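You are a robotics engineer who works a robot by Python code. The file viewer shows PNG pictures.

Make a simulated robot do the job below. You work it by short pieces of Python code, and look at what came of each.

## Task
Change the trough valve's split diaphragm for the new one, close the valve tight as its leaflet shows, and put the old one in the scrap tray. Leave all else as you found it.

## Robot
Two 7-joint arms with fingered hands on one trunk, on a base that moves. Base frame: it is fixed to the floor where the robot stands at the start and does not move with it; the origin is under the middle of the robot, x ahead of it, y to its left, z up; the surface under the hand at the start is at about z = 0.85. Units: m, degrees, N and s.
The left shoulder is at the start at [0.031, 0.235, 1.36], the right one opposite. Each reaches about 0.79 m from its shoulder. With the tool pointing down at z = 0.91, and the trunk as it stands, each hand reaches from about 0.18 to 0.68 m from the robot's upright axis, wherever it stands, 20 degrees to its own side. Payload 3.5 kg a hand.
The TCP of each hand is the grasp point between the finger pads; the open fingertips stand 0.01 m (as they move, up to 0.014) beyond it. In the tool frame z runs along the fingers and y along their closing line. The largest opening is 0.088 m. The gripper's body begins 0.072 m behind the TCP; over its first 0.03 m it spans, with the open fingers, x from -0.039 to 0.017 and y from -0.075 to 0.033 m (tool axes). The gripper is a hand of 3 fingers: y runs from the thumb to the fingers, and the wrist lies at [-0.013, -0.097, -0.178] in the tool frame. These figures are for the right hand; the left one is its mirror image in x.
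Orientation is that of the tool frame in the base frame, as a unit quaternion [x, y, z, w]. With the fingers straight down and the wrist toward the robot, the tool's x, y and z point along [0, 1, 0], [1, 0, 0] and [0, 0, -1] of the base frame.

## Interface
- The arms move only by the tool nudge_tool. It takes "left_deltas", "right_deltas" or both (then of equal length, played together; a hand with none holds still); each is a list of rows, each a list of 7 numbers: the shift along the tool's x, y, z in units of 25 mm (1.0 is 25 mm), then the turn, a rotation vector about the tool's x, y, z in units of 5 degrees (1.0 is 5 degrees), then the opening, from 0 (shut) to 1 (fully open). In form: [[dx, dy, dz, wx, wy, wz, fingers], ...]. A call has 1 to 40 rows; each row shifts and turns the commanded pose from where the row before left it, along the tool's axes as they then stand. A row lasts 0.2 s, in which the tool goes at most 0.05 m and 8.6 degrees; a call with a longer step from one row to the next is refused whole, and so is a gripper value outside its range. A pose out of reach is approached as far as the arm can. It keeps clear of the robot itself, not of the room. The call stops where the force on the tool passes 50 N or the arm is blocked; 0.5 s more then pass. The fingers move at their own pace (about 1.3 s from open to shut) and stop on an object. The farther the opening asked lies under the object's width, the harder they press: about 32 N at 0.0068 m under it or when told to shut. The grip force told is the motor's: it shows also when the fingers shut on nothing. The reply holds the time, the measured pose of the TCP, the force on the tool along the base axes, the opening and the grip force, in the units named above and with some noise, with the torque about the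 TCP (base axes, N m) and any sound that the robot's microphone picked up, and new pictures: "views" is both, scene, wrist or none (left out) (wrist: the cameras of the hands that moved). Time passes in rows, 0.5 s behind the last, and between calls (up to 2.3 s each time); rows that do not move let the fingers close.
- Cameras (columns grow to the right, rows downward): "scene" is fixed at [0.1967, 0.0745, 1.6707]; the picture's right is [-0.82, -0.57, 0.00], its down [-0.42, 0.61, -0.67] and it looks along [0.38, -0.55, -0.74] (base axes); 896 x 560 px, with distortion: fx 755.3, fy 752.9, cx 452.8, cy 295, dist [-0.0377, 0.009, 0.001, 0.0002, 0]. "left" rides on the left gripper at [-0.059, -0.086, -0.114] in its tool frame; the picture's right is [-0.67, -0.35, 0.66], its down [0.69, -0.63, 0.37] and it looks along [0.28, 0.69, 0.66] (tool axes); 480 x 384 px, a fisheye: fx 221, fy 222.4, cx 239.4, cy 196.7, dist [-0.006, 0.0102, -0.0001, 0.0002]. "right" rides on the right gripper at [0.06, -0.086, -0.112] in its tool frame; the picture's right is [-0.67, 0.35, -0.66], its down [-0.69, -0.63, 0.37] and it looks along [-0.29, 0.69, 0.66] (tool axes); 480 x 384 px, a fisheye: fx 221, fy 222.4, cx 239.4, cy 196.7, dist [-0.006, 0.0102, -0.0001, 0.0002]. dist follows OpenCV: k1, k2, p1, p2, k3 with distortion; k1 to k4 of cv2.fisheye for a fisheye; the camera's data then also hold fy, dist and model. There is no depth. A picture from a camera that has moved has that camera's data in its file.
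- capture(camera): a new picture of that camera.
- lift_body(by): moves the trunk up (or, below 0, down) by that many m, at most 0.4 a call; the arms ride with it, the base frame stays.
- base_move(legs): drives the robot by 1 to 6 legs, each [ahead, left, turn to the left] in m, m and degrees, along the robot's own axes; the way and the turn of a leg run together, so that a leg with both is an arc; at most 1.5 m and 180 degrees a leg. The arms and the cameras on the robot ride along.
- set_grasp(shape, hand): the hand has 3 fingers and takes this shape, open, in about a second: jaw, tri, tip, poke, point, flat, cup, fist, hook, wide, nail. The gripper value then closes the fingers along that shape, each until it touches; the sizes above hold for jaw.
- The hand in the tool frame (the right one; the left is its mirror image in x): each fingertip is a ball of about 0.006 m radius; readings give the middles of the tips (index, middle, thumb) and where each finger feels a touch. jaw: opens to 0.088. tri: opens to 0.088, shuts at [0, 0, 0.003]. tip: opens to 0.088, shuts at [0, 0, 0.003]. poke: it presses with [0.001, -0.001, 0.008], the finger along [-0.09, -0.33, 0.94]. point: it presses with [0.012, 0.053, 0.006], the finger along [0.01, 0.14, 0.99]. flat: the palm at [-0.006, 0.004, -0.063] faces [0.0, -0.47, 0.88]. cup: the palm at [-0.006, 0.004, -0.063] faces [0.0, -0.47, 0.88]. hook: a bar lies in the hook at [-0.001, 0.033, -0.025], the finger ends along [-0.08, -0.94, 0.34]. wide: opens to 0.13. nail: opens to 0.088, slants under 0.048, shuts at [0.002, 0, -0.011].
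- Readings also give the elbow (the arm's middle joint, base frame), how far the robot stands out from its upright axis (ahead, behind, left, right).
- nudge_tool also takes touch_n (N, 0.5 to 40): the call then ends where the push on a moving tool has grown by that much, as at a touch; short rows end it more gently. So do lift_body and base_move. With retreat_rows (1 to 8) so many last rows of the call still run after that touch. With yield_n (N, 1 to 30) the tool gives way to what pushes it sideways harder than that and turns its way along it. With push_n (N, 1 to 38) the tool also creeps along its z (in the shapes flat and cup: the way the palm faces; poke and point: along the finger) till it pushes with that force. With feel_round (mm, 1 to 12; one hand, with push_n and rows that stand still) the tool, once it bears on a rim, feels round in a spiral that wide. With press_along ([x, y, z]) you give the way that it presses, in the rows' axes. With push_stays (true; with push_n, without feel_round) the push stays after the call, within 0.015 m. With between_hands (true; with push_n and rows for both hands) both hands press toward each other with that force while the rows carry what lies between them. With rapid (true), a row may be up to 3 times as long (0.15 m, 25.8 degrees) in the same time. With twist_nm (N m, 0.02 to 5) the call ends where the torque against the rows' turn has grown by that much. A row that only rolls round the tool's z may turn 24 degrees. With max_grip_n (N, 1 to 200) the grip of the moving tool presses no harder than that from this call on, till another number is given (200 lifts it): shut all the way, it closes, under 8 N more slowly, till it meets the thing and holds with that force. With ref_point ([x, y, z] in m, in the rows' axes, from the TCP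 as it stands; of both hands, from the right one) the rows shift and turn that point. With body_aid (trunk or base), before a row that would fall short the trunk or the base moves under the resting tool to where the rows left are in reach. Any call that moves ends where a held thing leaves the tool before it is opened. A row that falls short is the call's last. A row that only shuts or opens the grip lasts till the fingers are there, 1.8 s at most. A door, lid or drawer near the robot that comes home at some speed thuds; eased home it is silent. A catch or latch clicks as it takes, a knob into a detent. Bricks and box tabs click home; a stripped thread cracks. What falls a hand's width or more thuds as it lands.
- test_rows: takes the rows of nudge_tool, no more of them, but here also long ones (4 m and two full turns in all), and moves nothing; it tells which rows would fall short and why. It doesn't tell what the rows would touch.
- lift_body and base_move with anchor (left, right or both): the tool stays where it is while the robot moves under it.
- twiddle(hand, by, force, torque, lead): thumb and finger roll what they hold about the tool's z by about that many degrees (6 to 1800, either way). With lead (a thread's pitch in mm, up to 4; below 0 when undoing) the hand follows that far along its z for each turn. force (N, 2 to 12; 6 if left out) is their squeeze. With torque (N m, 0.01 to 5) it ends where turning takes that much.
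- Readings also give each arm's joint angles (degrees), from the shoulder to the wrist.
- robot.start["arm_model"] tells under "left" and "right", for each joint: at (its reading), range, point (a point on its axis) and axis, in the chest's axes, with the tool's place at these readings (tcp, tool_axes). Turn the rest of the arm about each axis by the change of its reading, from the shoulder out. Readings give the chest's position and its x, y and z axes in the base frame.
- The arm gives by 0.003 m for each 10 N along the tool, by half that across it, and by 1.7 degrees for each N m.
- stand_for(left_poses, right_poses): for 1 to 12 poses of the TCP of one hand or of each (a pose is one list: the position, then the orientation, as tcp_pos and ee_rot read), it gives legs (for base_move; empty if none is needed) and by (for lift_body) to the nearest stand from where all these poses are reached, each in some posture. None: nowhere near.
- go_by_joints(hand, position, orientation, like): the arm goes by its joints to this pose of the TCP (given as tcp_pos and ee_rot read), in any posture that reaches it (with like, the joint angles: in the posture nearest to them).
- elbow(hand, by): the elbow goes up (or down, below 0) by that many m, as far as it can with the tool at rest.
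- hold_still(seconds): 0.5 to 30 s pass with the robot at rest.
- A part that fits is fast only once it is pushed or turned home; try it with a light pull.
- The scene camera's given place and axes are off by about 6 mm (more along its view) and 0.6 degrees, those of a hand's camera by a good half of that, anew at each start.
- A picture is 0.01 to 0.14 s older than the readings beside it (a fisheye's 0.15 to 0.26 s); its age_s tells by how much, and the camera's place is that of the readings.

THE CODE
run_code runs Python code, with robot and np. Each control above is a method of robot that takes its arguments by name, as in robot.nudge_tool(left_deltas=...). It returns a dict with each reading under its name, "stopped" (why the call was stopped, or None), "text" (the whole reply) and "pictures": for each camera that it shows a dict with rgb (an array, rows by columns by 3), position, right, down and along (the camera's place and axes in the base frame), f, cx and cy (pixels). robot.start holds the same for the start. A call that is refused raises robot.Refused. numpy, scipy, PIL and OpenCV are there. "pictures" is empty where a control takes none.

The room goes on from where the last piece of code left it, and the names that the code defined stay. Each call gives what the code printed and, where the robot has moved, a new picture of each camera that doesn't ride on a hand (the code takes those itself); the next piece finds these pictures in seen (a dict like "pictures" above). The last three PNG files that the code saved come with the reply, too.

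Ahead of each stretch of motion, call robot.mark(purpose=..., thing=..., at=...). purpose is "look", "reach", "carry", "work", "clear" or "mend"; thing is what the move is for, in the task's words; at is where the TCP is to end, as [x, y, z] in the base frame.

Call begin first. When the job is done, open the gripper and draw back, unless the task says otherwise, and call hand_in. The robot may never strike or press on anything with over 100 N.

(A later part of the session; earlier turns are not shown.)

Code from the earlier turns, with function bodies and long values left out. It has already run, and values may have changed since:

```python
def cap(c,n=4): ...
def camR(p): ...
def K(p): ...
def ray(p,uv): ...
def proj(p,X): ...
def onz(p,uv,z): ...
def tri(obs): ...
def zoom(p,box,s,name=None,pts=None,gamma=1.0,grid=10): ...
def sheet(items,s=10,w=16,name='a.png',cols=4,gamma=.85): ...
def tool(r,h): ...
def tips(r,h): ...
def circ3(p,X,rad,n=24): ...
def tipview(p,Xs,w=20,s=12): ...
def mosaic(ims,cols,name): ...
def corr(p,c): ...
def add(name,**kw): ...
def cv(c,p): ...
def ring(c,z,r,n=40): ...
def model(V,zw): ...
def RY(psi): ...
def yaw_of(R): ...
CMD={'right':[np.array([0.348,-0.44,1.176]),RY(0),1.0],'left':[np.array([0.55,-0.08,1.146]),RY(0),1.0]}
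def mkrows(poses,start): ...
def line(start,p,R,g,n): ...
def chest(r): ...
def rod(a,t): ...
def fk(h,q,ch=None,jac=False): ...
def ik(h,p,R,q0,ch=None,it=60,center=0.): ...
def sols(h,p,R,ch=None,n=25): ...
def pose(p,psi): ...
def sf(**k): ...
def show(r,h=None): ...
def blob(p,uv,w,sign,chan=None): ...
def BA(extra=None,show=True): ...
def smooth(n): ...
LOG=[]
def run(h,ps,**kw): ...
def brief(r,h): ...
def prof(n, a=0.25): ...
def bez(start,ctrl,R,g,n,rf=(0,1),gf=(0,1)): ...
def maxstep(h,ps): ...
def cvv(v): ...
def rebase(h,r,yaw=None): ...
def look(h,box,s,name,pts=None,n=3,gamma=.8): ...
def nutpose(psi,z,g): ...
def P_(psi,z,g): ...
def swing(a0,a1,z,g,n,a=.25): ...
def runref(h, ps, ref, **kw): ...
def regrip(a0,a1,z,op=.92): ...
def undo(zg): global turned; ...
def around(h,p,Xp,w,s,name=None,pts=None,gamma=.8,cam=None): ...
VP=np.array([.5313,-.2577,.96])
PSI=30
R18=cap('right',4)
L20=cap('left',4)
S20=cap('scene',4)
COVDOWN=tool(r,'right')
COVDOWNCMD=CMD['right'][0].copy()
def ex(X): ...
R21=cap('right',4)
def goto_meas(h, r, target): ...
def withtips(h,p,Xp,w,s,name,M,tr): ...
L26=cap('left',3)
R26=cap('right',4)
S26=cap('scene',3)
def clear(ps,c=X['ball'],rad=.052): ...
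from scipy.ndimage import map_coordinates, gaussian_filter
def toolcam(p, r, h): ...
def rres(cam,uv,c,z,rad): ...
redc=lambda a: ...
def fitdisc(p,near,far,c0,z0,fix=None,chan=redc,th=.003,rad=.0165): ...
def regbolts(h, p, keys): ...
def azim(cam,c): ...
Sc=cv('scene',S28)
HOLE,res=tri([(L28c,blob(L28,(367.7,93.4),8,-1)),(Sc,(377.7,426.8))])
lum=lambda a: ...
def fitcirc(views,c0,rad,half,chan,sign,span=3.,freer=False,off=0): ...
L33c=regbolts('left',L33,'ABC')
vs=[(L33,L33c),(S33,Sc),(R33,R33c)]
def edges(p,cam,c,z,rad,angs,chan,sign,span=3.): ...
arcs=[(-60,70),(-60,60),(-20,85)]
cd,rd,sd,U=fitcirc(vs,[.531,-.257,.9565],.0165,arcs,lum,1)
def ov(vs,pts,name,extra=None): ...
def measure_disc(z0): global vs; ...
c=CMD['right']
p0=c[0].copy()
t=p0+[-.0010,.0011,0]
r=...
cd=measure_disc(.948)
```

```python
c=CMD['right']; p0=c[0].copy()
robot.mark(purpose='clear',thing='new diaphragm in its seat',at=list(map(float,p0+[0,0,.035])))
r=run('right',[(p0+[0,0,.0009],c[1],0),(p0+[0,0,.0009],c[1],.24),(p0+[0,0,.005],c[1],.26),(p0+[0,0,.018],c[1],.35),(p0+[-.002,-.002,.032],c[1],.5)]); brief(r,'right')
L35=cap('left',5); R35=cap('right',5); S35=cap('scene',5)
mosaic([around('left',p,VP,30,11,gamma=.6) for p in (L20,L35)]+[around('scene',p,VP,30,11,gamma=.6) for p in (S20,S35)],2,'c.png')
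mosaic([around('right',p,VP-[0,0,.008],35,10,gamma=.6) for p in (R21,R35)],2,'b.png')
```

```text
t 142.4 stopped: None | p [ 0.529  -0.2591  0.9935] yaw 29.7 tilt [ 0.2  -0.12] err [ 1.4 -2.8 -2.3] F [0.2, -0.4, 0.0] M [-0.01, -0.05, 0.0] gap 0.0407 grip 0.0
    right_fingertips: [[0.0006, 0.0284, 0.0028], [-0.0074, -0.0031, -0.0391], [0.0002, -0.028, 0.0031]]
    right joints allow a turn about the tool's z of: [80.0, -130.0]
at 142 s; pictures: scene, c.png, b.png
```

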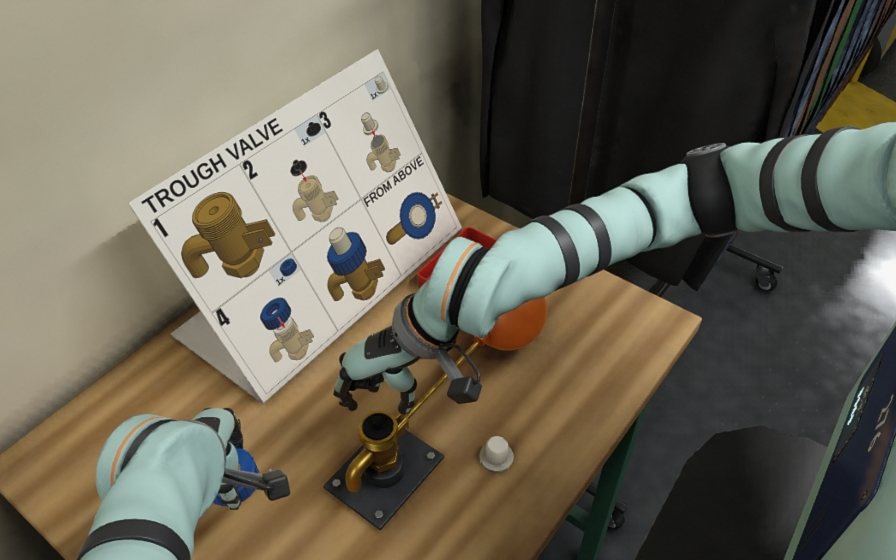

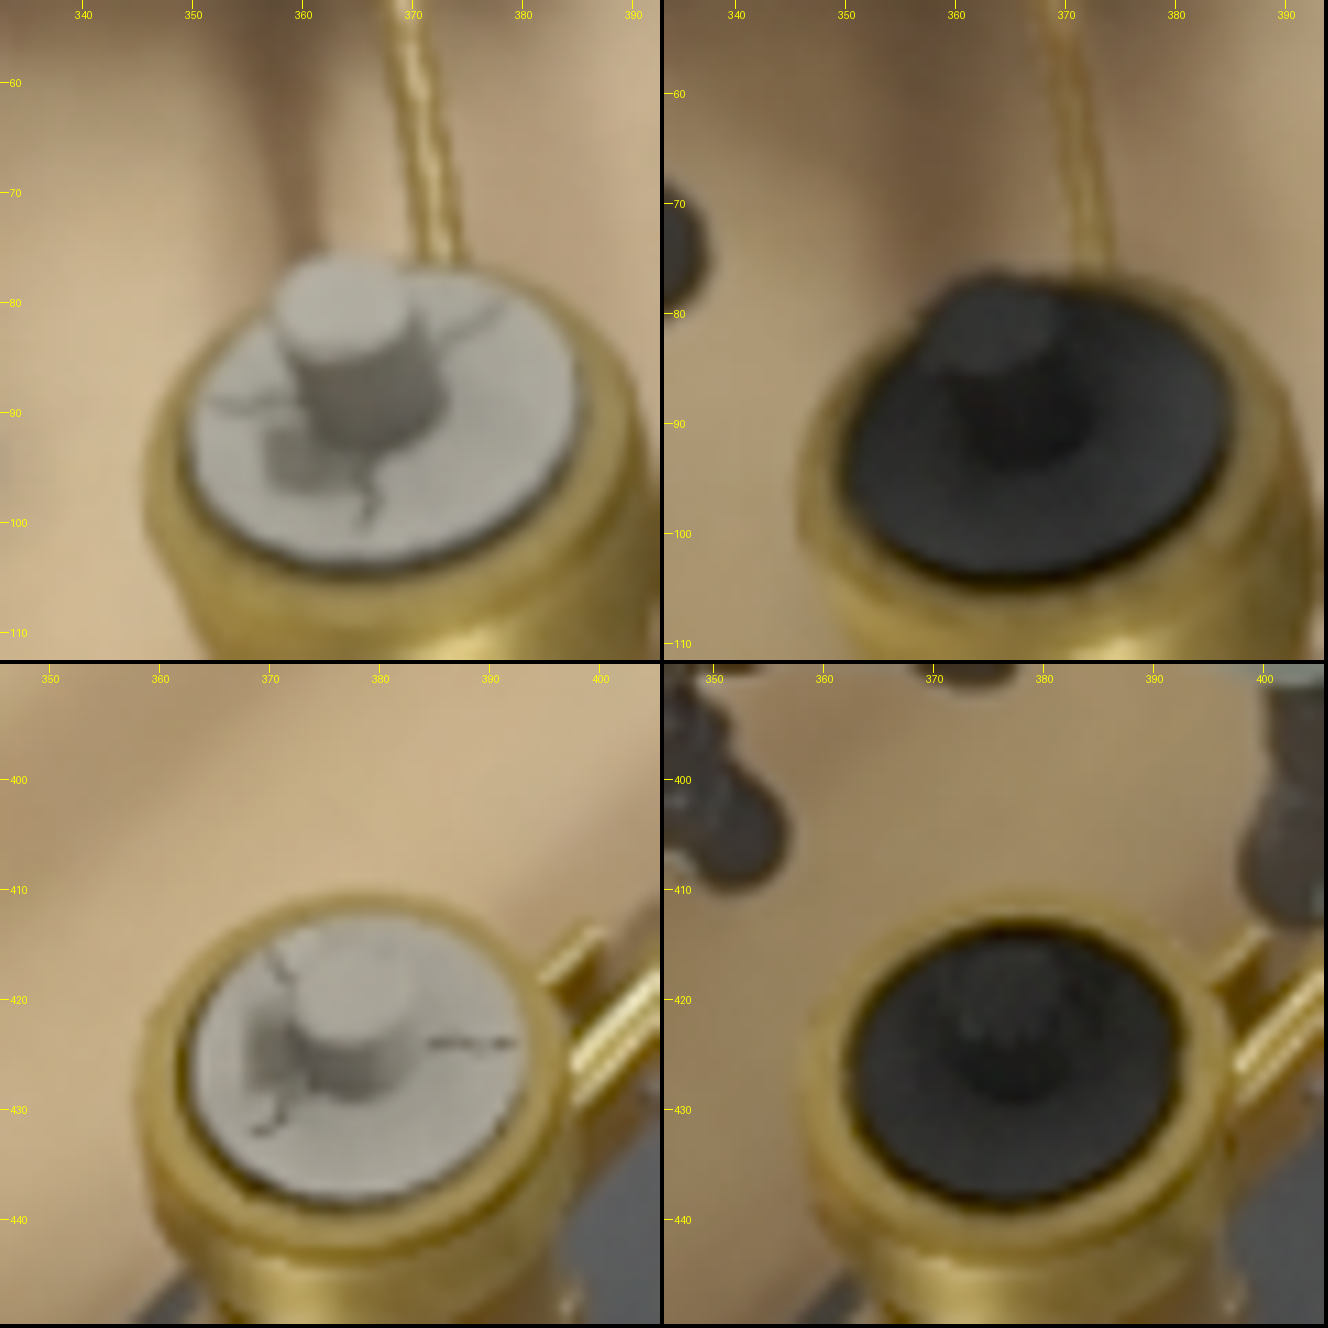

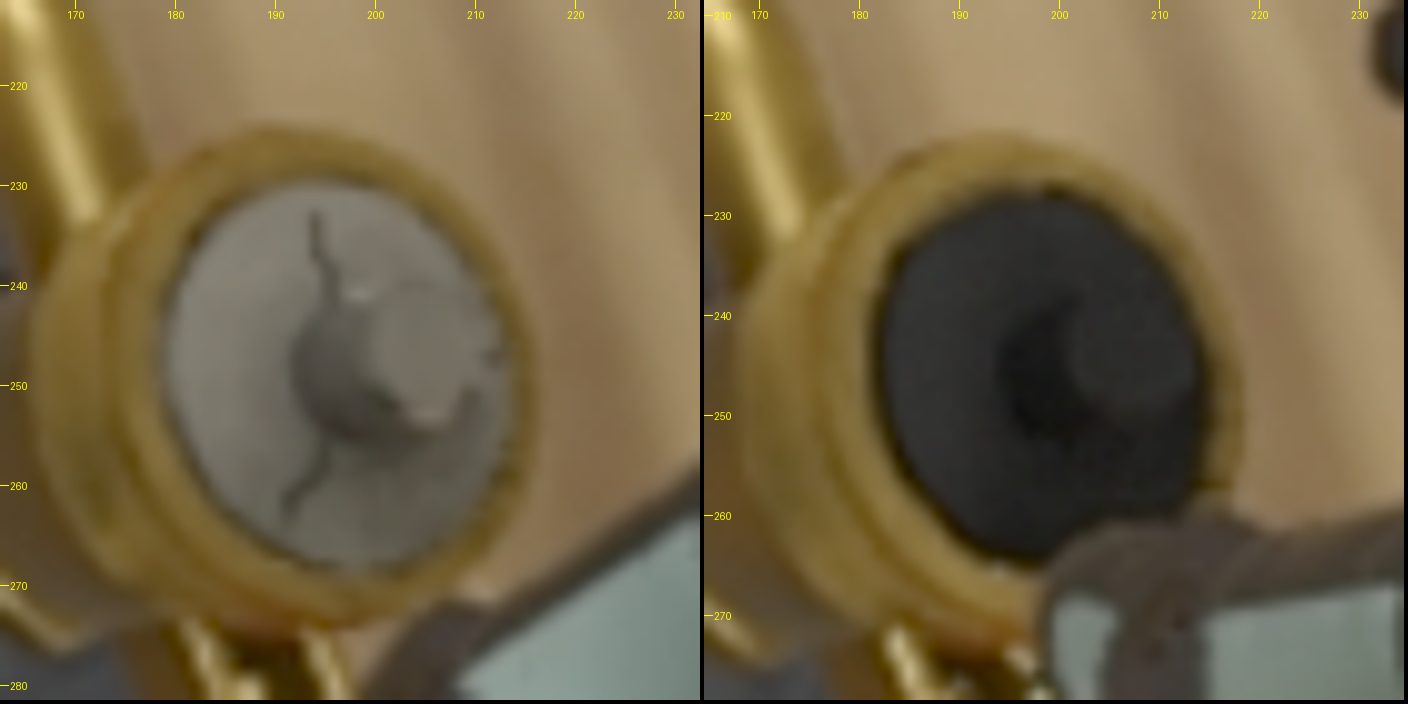

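```python
CV0=np.array([.4305,-.3484,.8768])
t=COVDOWNCMD+[0,0,.032]
robot.mark(purpose='reach',thing='white valve cover',at=list(map(float,COVDOWN[0])))
ps=bez(CMD['right'],[[.48,-.30,1.015],[t[0],t[1],.99],t],RY(PSI),1.,10); print(maxstep('right',ps))
r=run('right',ps); brief(r,'right')
r=robot.set_grasp(shape='jaw',hand='right'); LOG.append(r); brief(r,'right'); CMD['right'][2]=1.
L36=cap('left',3); R36=cap('right',4)
Mc=np.vstack([ring(CV0,CV0[2],.0115),ring(CV0,CV0[2]-.026,.013),ring(CV0,CV0[2]-.026,.0205)])
mosaic([around('scene',S35,CV0-[0,0,.015],30,11,pts=Mc),around('right',R36,CV0-[0,0,.015],41,8,pts=Mc),around('left',L35,CV0-[0,0,.015],30,11,pts=Mc)],3,'a.png')
```

```text
(np.float64(24.12581278032367), np.float64(0.0))
t 144.8 stopped: None | p [ 0.4309 -0.3468  0.8987] yaw 29.7 tilt [ 0.1  -0.06] err [ 0.9 -1.8 -2.1] F [-0.6, 0.4, -0.6] M [0.0, 0.04, -0.01] gap 0.0783 grip 0.0
    right_fingertips: [[0.001, 0.0451, 0.0032], [-0.0074, -0.0031, -0.0391], [0.0002, -0.0495, 0.001]]
    right joints allow a turn about the tool's z of: [90.0, -40.0]
t 145.8 stopped: None | p [ 0.4301 -0.346   0.899 ] yaw 29.7 tilt [ 0.1  -0.06] err [ 0.1 -1.  -1.8] F [-0.2, 0.8, -0.7] M [-0.02, 0.02, -0.01] gap 0.0786 grip 0.0
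    right_fingertips: [[0.0045, 0.0455, 0.0032], [-0.0094, 0.0452, 0.0025], [0.0002, -0.0495, 0.001]]
at 147 s; pictures: scene, a.png
```

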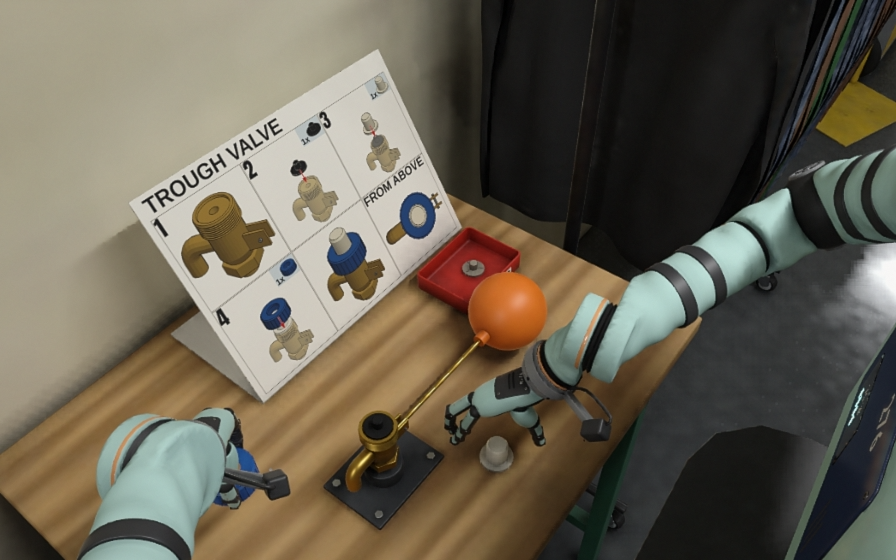

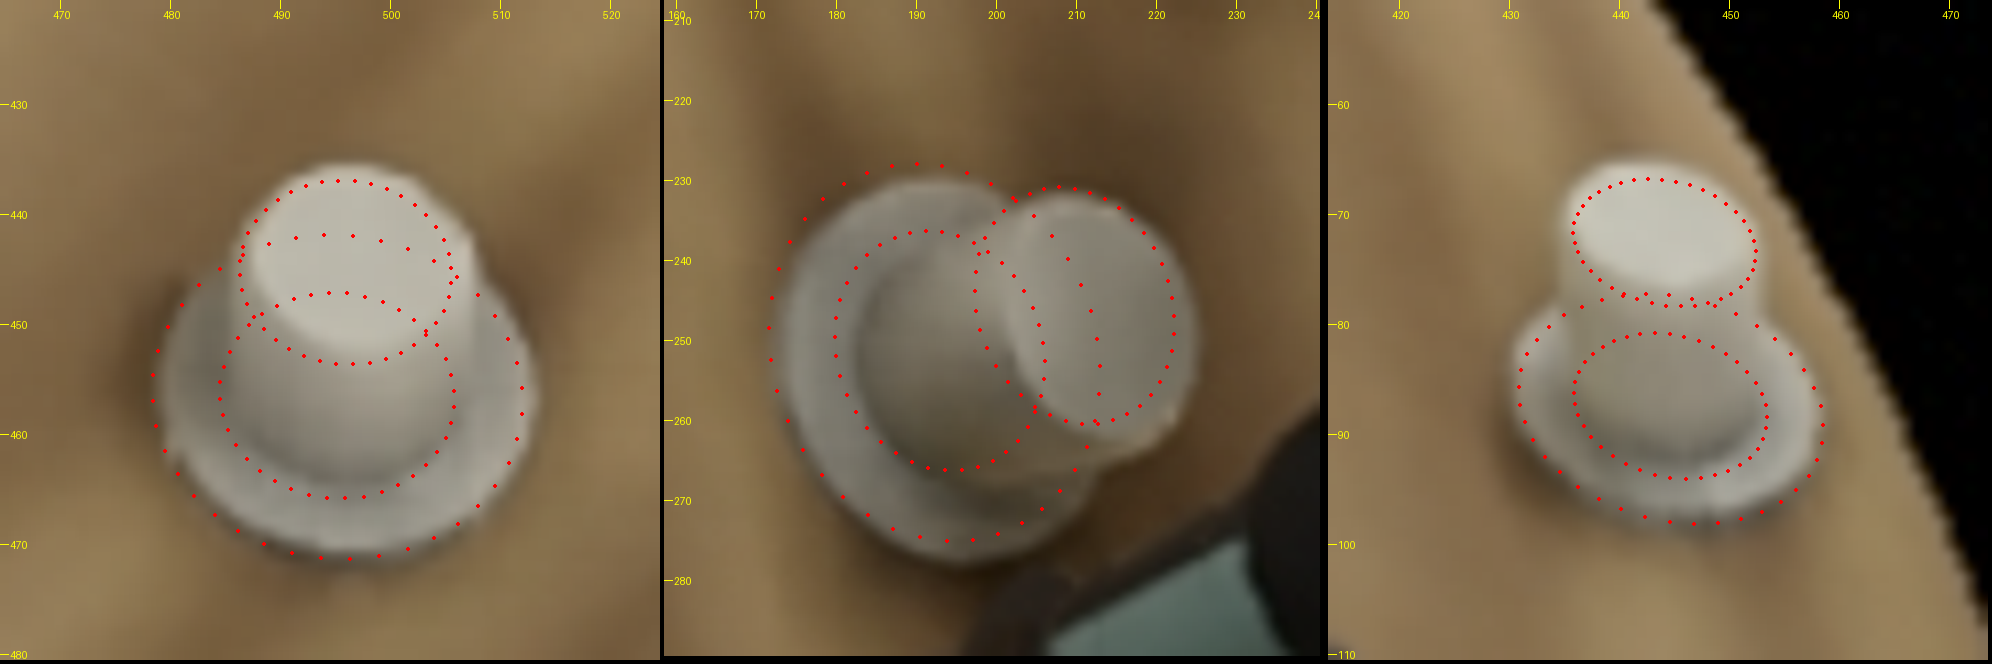

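```python
t=np.array([.4293,-.3463,.8712])
ps=bez(CMD['right'],[t],RY(PSI),.5,5)
r=run('right',ps+[(t,RY(PSI),0.)]*4,max_grip_n=12); brief(r,'right')
R37=cap('right',4); S37=cap('scene',3)
mosaic([zoom(p,(180,205,265,285),8,gamma=.7) for p in (R18,R37)],2,'b.png')
```

```text
t 152.3 stopped: None | p [ 0.4307 -0.3493  0.8706] yaw 29.7 tilt [ 0.1  -0.06] err [ 1.4 -3.  -0.6] F [-0.2, 0.3, 0.2] M [-0.03, 0.03, -0.02] gap 0.0181 grip 8.6
    right_mean force: [0.36, 0.19, -0.16]
    right_fingertips: [[0.0065, 0.014, 0.0028], [-0.0092, 0.0145, 0.0036], [0.0004, -0.0169, 0.0031]]
    right_touch: [[0.0044, 0.01, 0.0033], [-0.0083, 0.0111, 0.0044], [0.0005, -0.0123, 0.0034]]
    right joints allow a turn about the tool's z of: [90.0, -40.0]
at 152 s; pictures: scene, b.png
```

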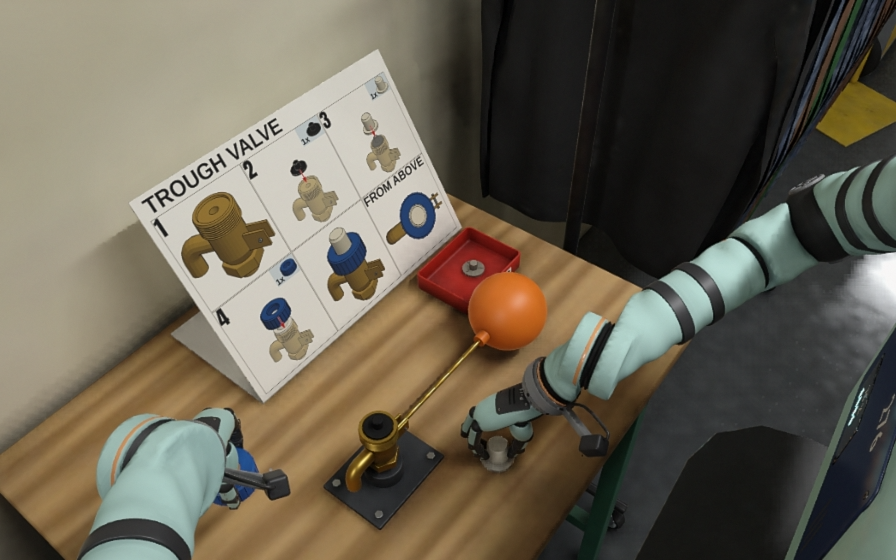

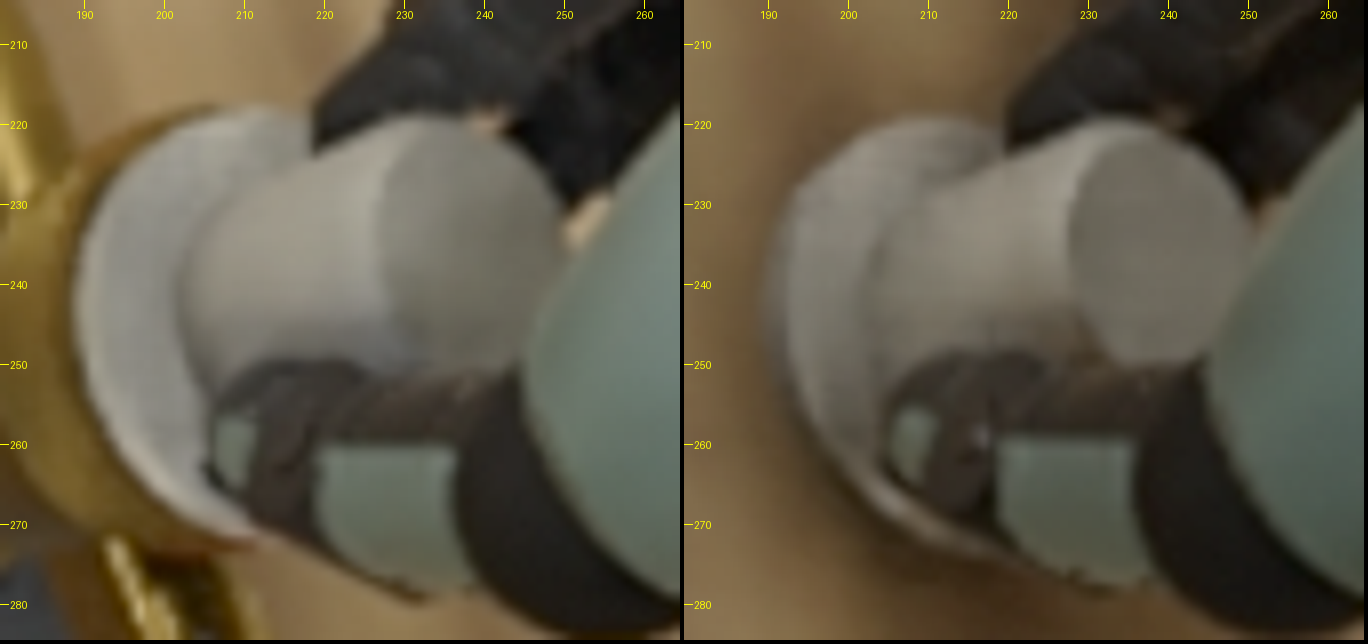

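```python
t=np.array([.5302,-.2538,.993])
robot.mark(purpose='carry',thing='white valve cover, back onto the valve',at=[.531,-.2558,.9745])
ps=bez(CMD['right'],[[.43,-.346,1.0],[.47,-.30,1.03],[t[0],t[1],1.03],t],RY(PSI),0,15); print(maxstep('right',ps)); print(np.array([q[0] for q in ps]))
r=run('right',ps+[ps[-1]]); brief(r,'right')
def three():
    Lq=cap('left',4); Rq=cap('right',4); Sq=cap('scene',4)
    return [(Lq,regbolts('left',Lq,'ABC')),(Sq,Sc),(Rq,regbolts('right',Rq,'AB'))]
def ovc(vs,c,name,z=.97):
    pts=np.vstack([ring(c,c[2],.0115),ring(c,c[2]-.026,.013),ring(c,c[2]-.026,.0203),ring(HOLE,.9487,.0213)])
    for i,((p,cam),s) in enumerate(zip(vs,(11,13,10))):
        a,b=proj(cam,[.5315,-.258,z]).astype(int); w=int(500/s)
        zoom(p,(a-w,b-w,a+w,b+w),s,'abc'[i]+'.png',pts=proj(cam,pts),gamma=.7)
vs=three(); ovc(vs,[HOLE[0],HOLE[1],.9995],'a.png',.975)
```

```text
(np.float64(20.437985170992874), np.float64(0.0))
[[ 0.4294 -0.3463  0.8764]
 [ 0.4296 -0.346   0.887 ]
 [ 0.4305 -0.3451  0.903 ]
 [ 0.4326 -0.3428  0.9232]
 [ 0.4362 -0.3391  0.943 ]
 [ 0.4415 -0.3336  0.962 ]
 [ 0.4489 -0.3261  0.9794]
 [ 0.4587 -0.3165  0.9946]
 [ 0.4707 -0.3051  1.0065]
 [ 0.4846 -0.2924  1.0144]
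 [ 0.4997 -0.2791  1.0177]
 [ 0.5151 -0.266   1.0153]
 [ 0.5257 -0.2573  1.0073]
 [ 0.5297 -0.2542  0.9981]
 [ 0.5302 -0.2538  0.993 ]]
t 155.9 stopped: None | p [ 0.5322 -0.2542  0.9922] yaw 29.7 tilt [ 0.1  -0.06] err [ 2.  -0.4 -0.8] F [0.4, -1.1, 0.0] M [-0.02, 0.0, -0.01] gap 0.0172 grip 8.8
    right_fingertips: [[0.0057, 0.0128, 0.0028], [-0.0095, 0.0137, 0.0043], [0.0004, -0.0169, 0.0031]]
    right_touch: [[0.0042, 0.0103, 0.003], [-0.0092, 0.0103, 0.004], [0.0005, -0.0132, 0.0023]]
    right joints allow a turn about the tool's z of: [80.0, -130.0]
at 156 s; pictures: scene, a.png, b.png, c.png
```

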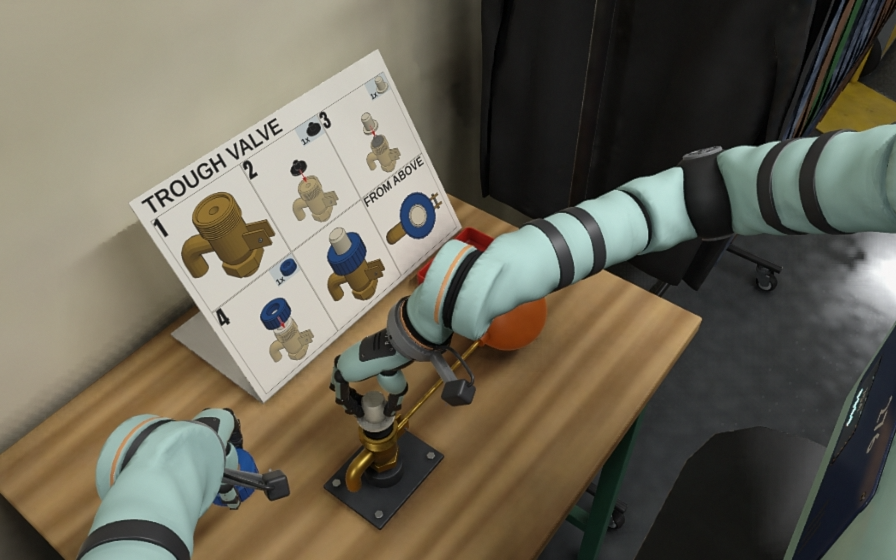

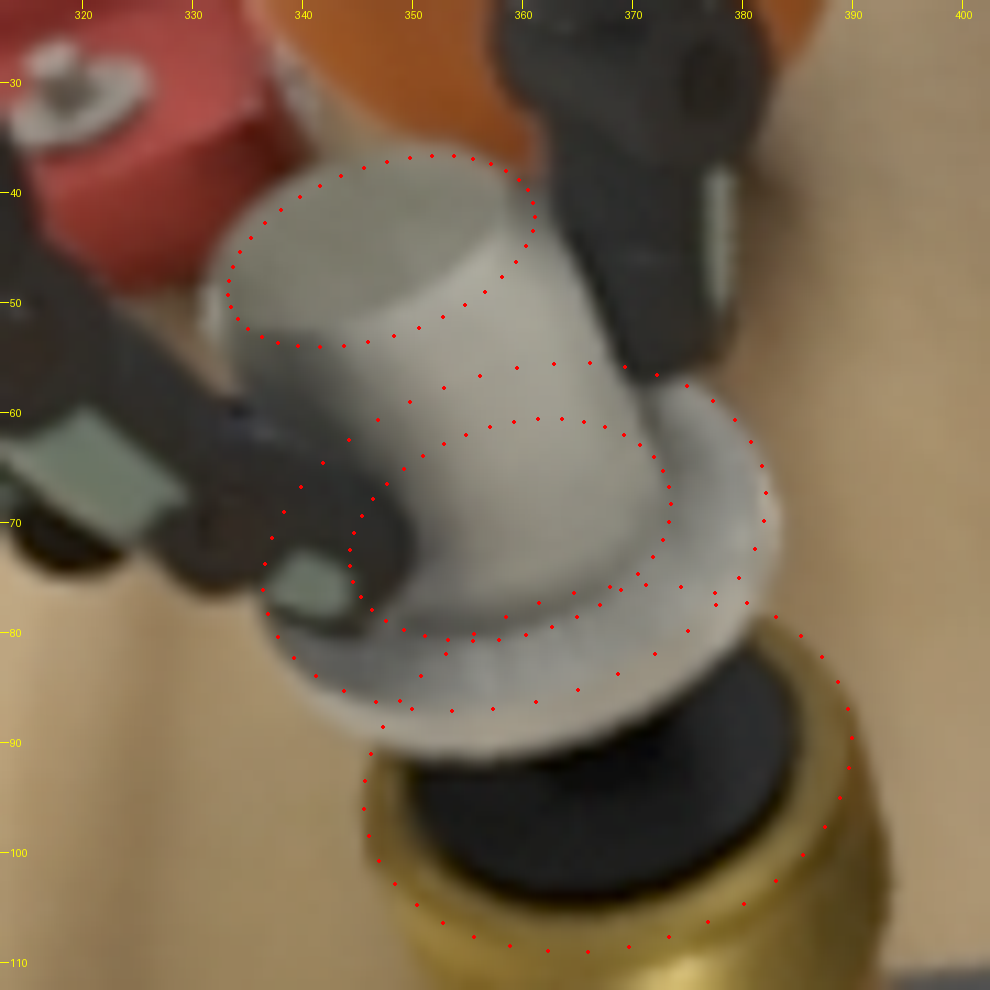

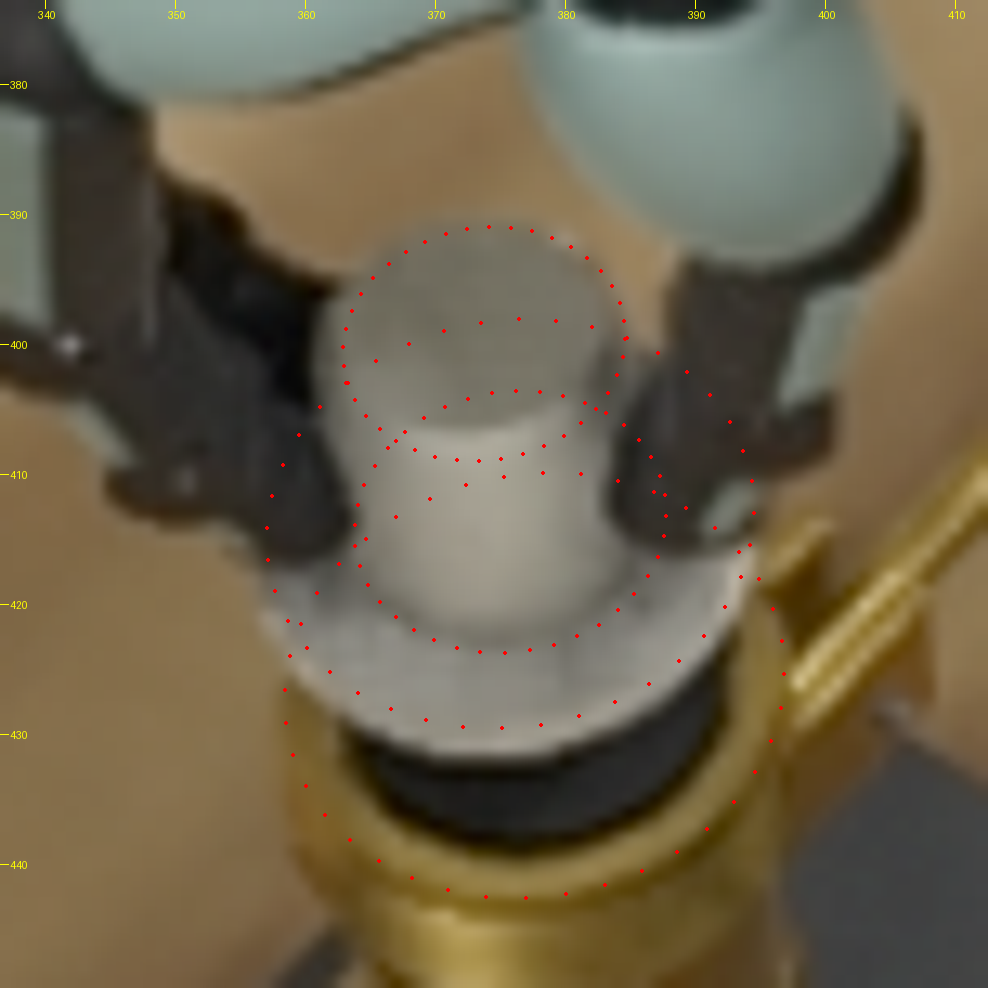

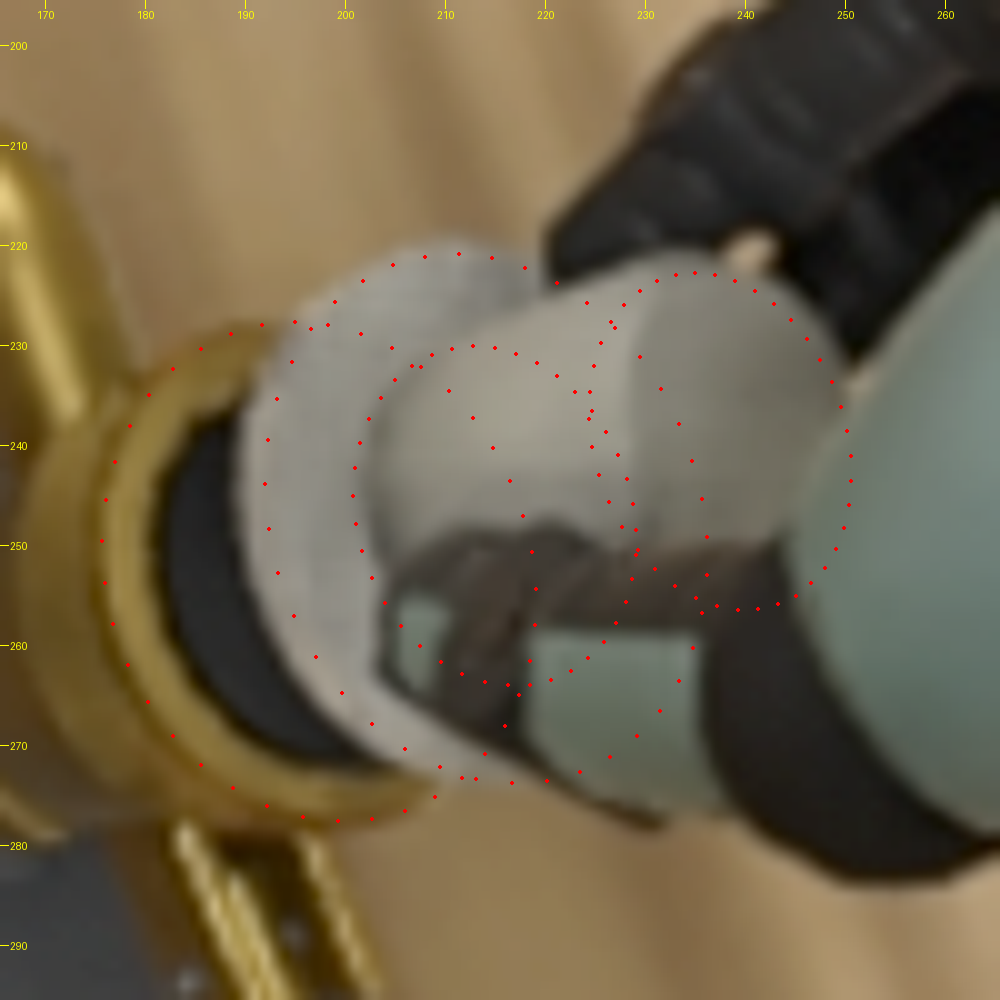

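```python
c=CMD['right']; t=c[0]+[-.0008,-.0002,-.015]
r=run('right',line(c,t,c[1],0,5)+[(t,c[1],0)],touch_n=3); brief(r,'right')
vs=three(); ovc(vs,[HOLE[0],HOLE[1],.9855],'a.png',.965)
```

```text
t 157.3 stopped: None | p [ 0.5304 -0.2556  0.9764] yaw 29.7 tilt [ 0.04 -0.16] err [ 1.  -1.6 -1.6] F [0.4, -1.5, 0.5] M [0.01, -0.02, 0.0] gap 0.0171 grip 8.5
    right_fingertips: [[0.0057, 0.0128, 0.0028], [-0.0095, 0.0137, 0.0043], [-0.0007, -0.0172, 0.0032]]
    right_touch: [[0.0039, 0.0101, 0.0035], [-0.0094, 0.0094, 0.0036], [-0.0012, -0.0131, 0.0024]]
    right joints allow a turn about the tool's z of: [80.0, -120.0]
at 157 s; pictures: scene, a.png, b.png, c.png
```

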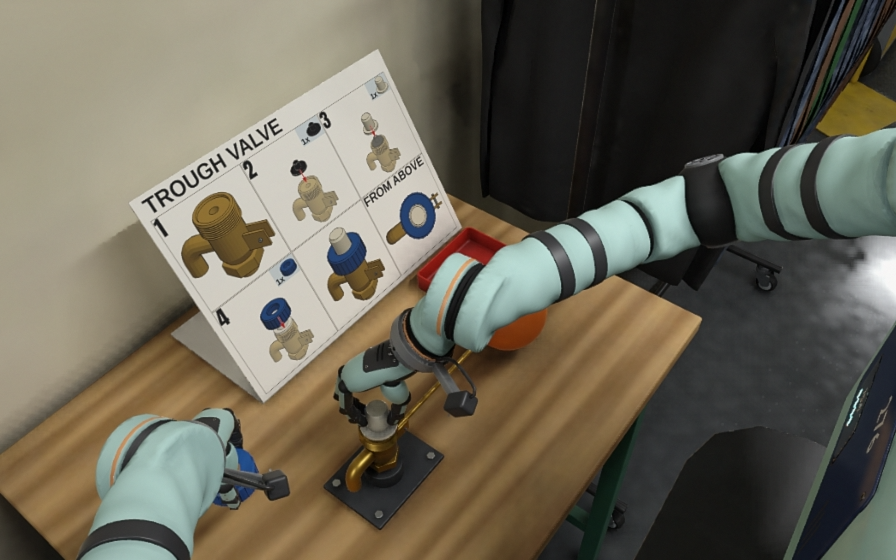

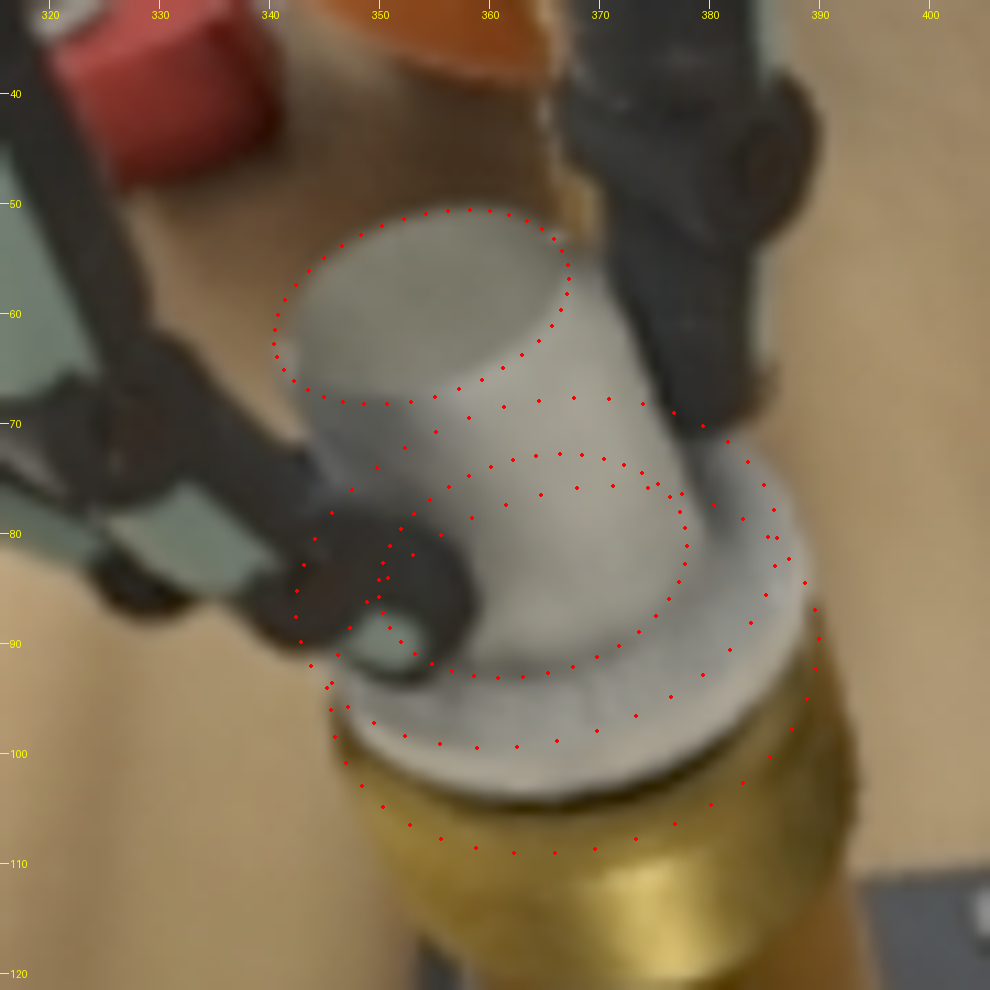

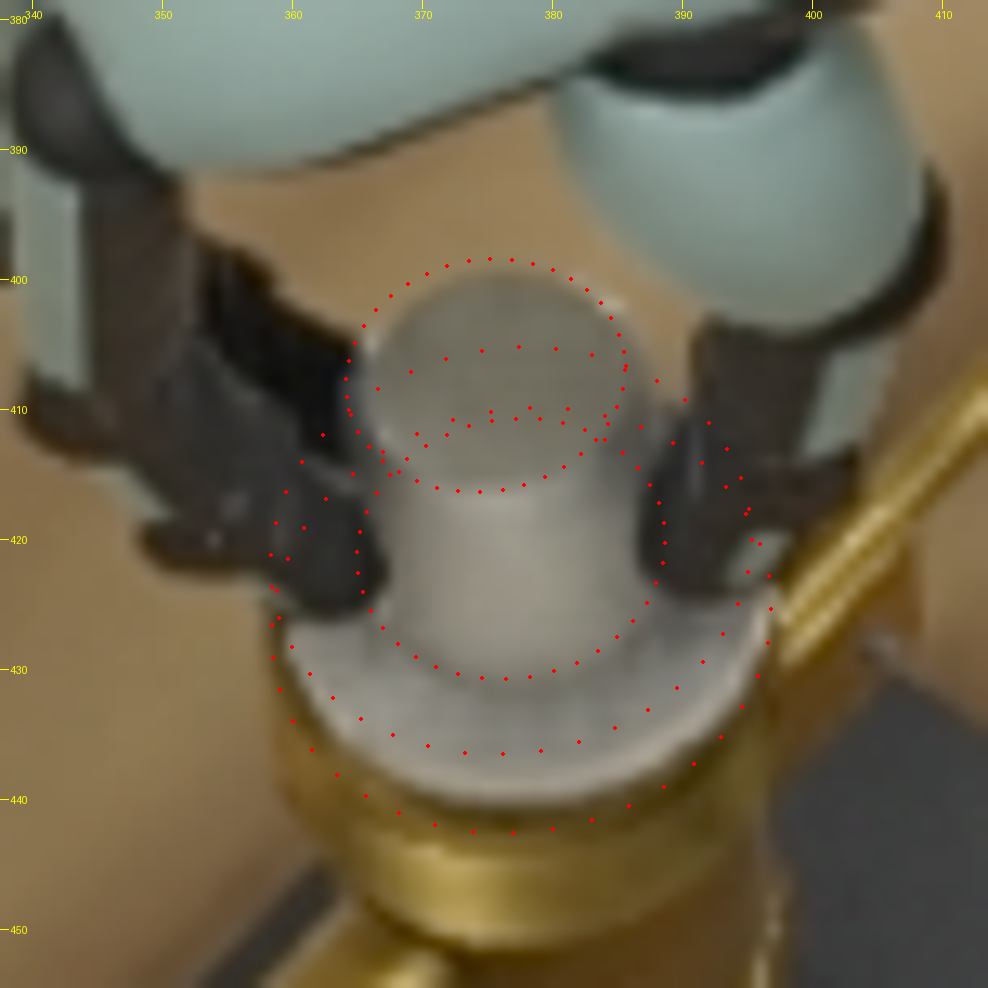

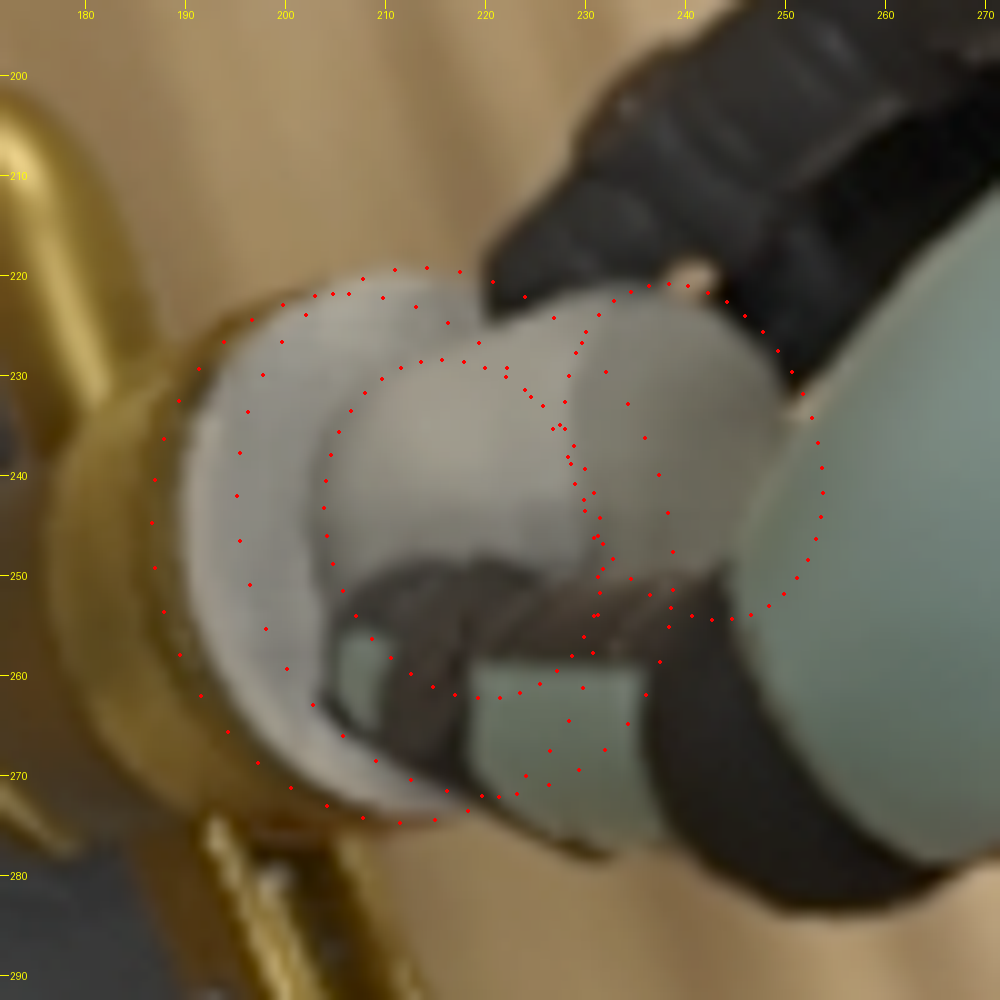

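```python
c=CMD['right']; t=c[0]+[.0009,0,0]
r=run('right',[(t+[0,0,-.001*k],c[1],0) for k in range(0,8)],touch_n=3); brief(r,'right')
if r['stopped']: CMD['right'][0][2]=r['right_tcp_pos'][2]+.0005
vs=three(); ovc(vs,[HOLE[0],HOLE[1],.9825],'a.png',.965)
```

```text
t 159.2 stopped: stopped in row 7 (right hand): the force on the tool changed by as much as was asked; the commanded pose now lies on the row's line, as far along as the tool got | p [ 0.5301 -0.2551  0.9728] yaw 29.7 tilt [ 0.2  -0.12] err [-0.2 -1.1  1.8] F [0.5, -0.4, 2.0] M [-0.02, 0.0, -0.01] gap 0.0179 grip 10.3
    right_fingertips: [[0.0059, 0.0135, 0.0028], [-0.0089, 0.0133, 0.0026], [0.0003, -0.0177, 0.0029]]
    right_touch: [[0.0046, 0.0091, 0.0027], [-0.0092, 0.0101, 0.0029], [-0.0008, -0.0144, 0.003]]
    right joints allow a turn about the tool's z of: [80.0, -120.0]
    stopped in row 7 (right hand): the force on the tool changed by as much as was asked; the commanded pose now lies on the row's line, as far along as the tool got
at 159 s; pictures: scene, a.png, b.png, c.png
```

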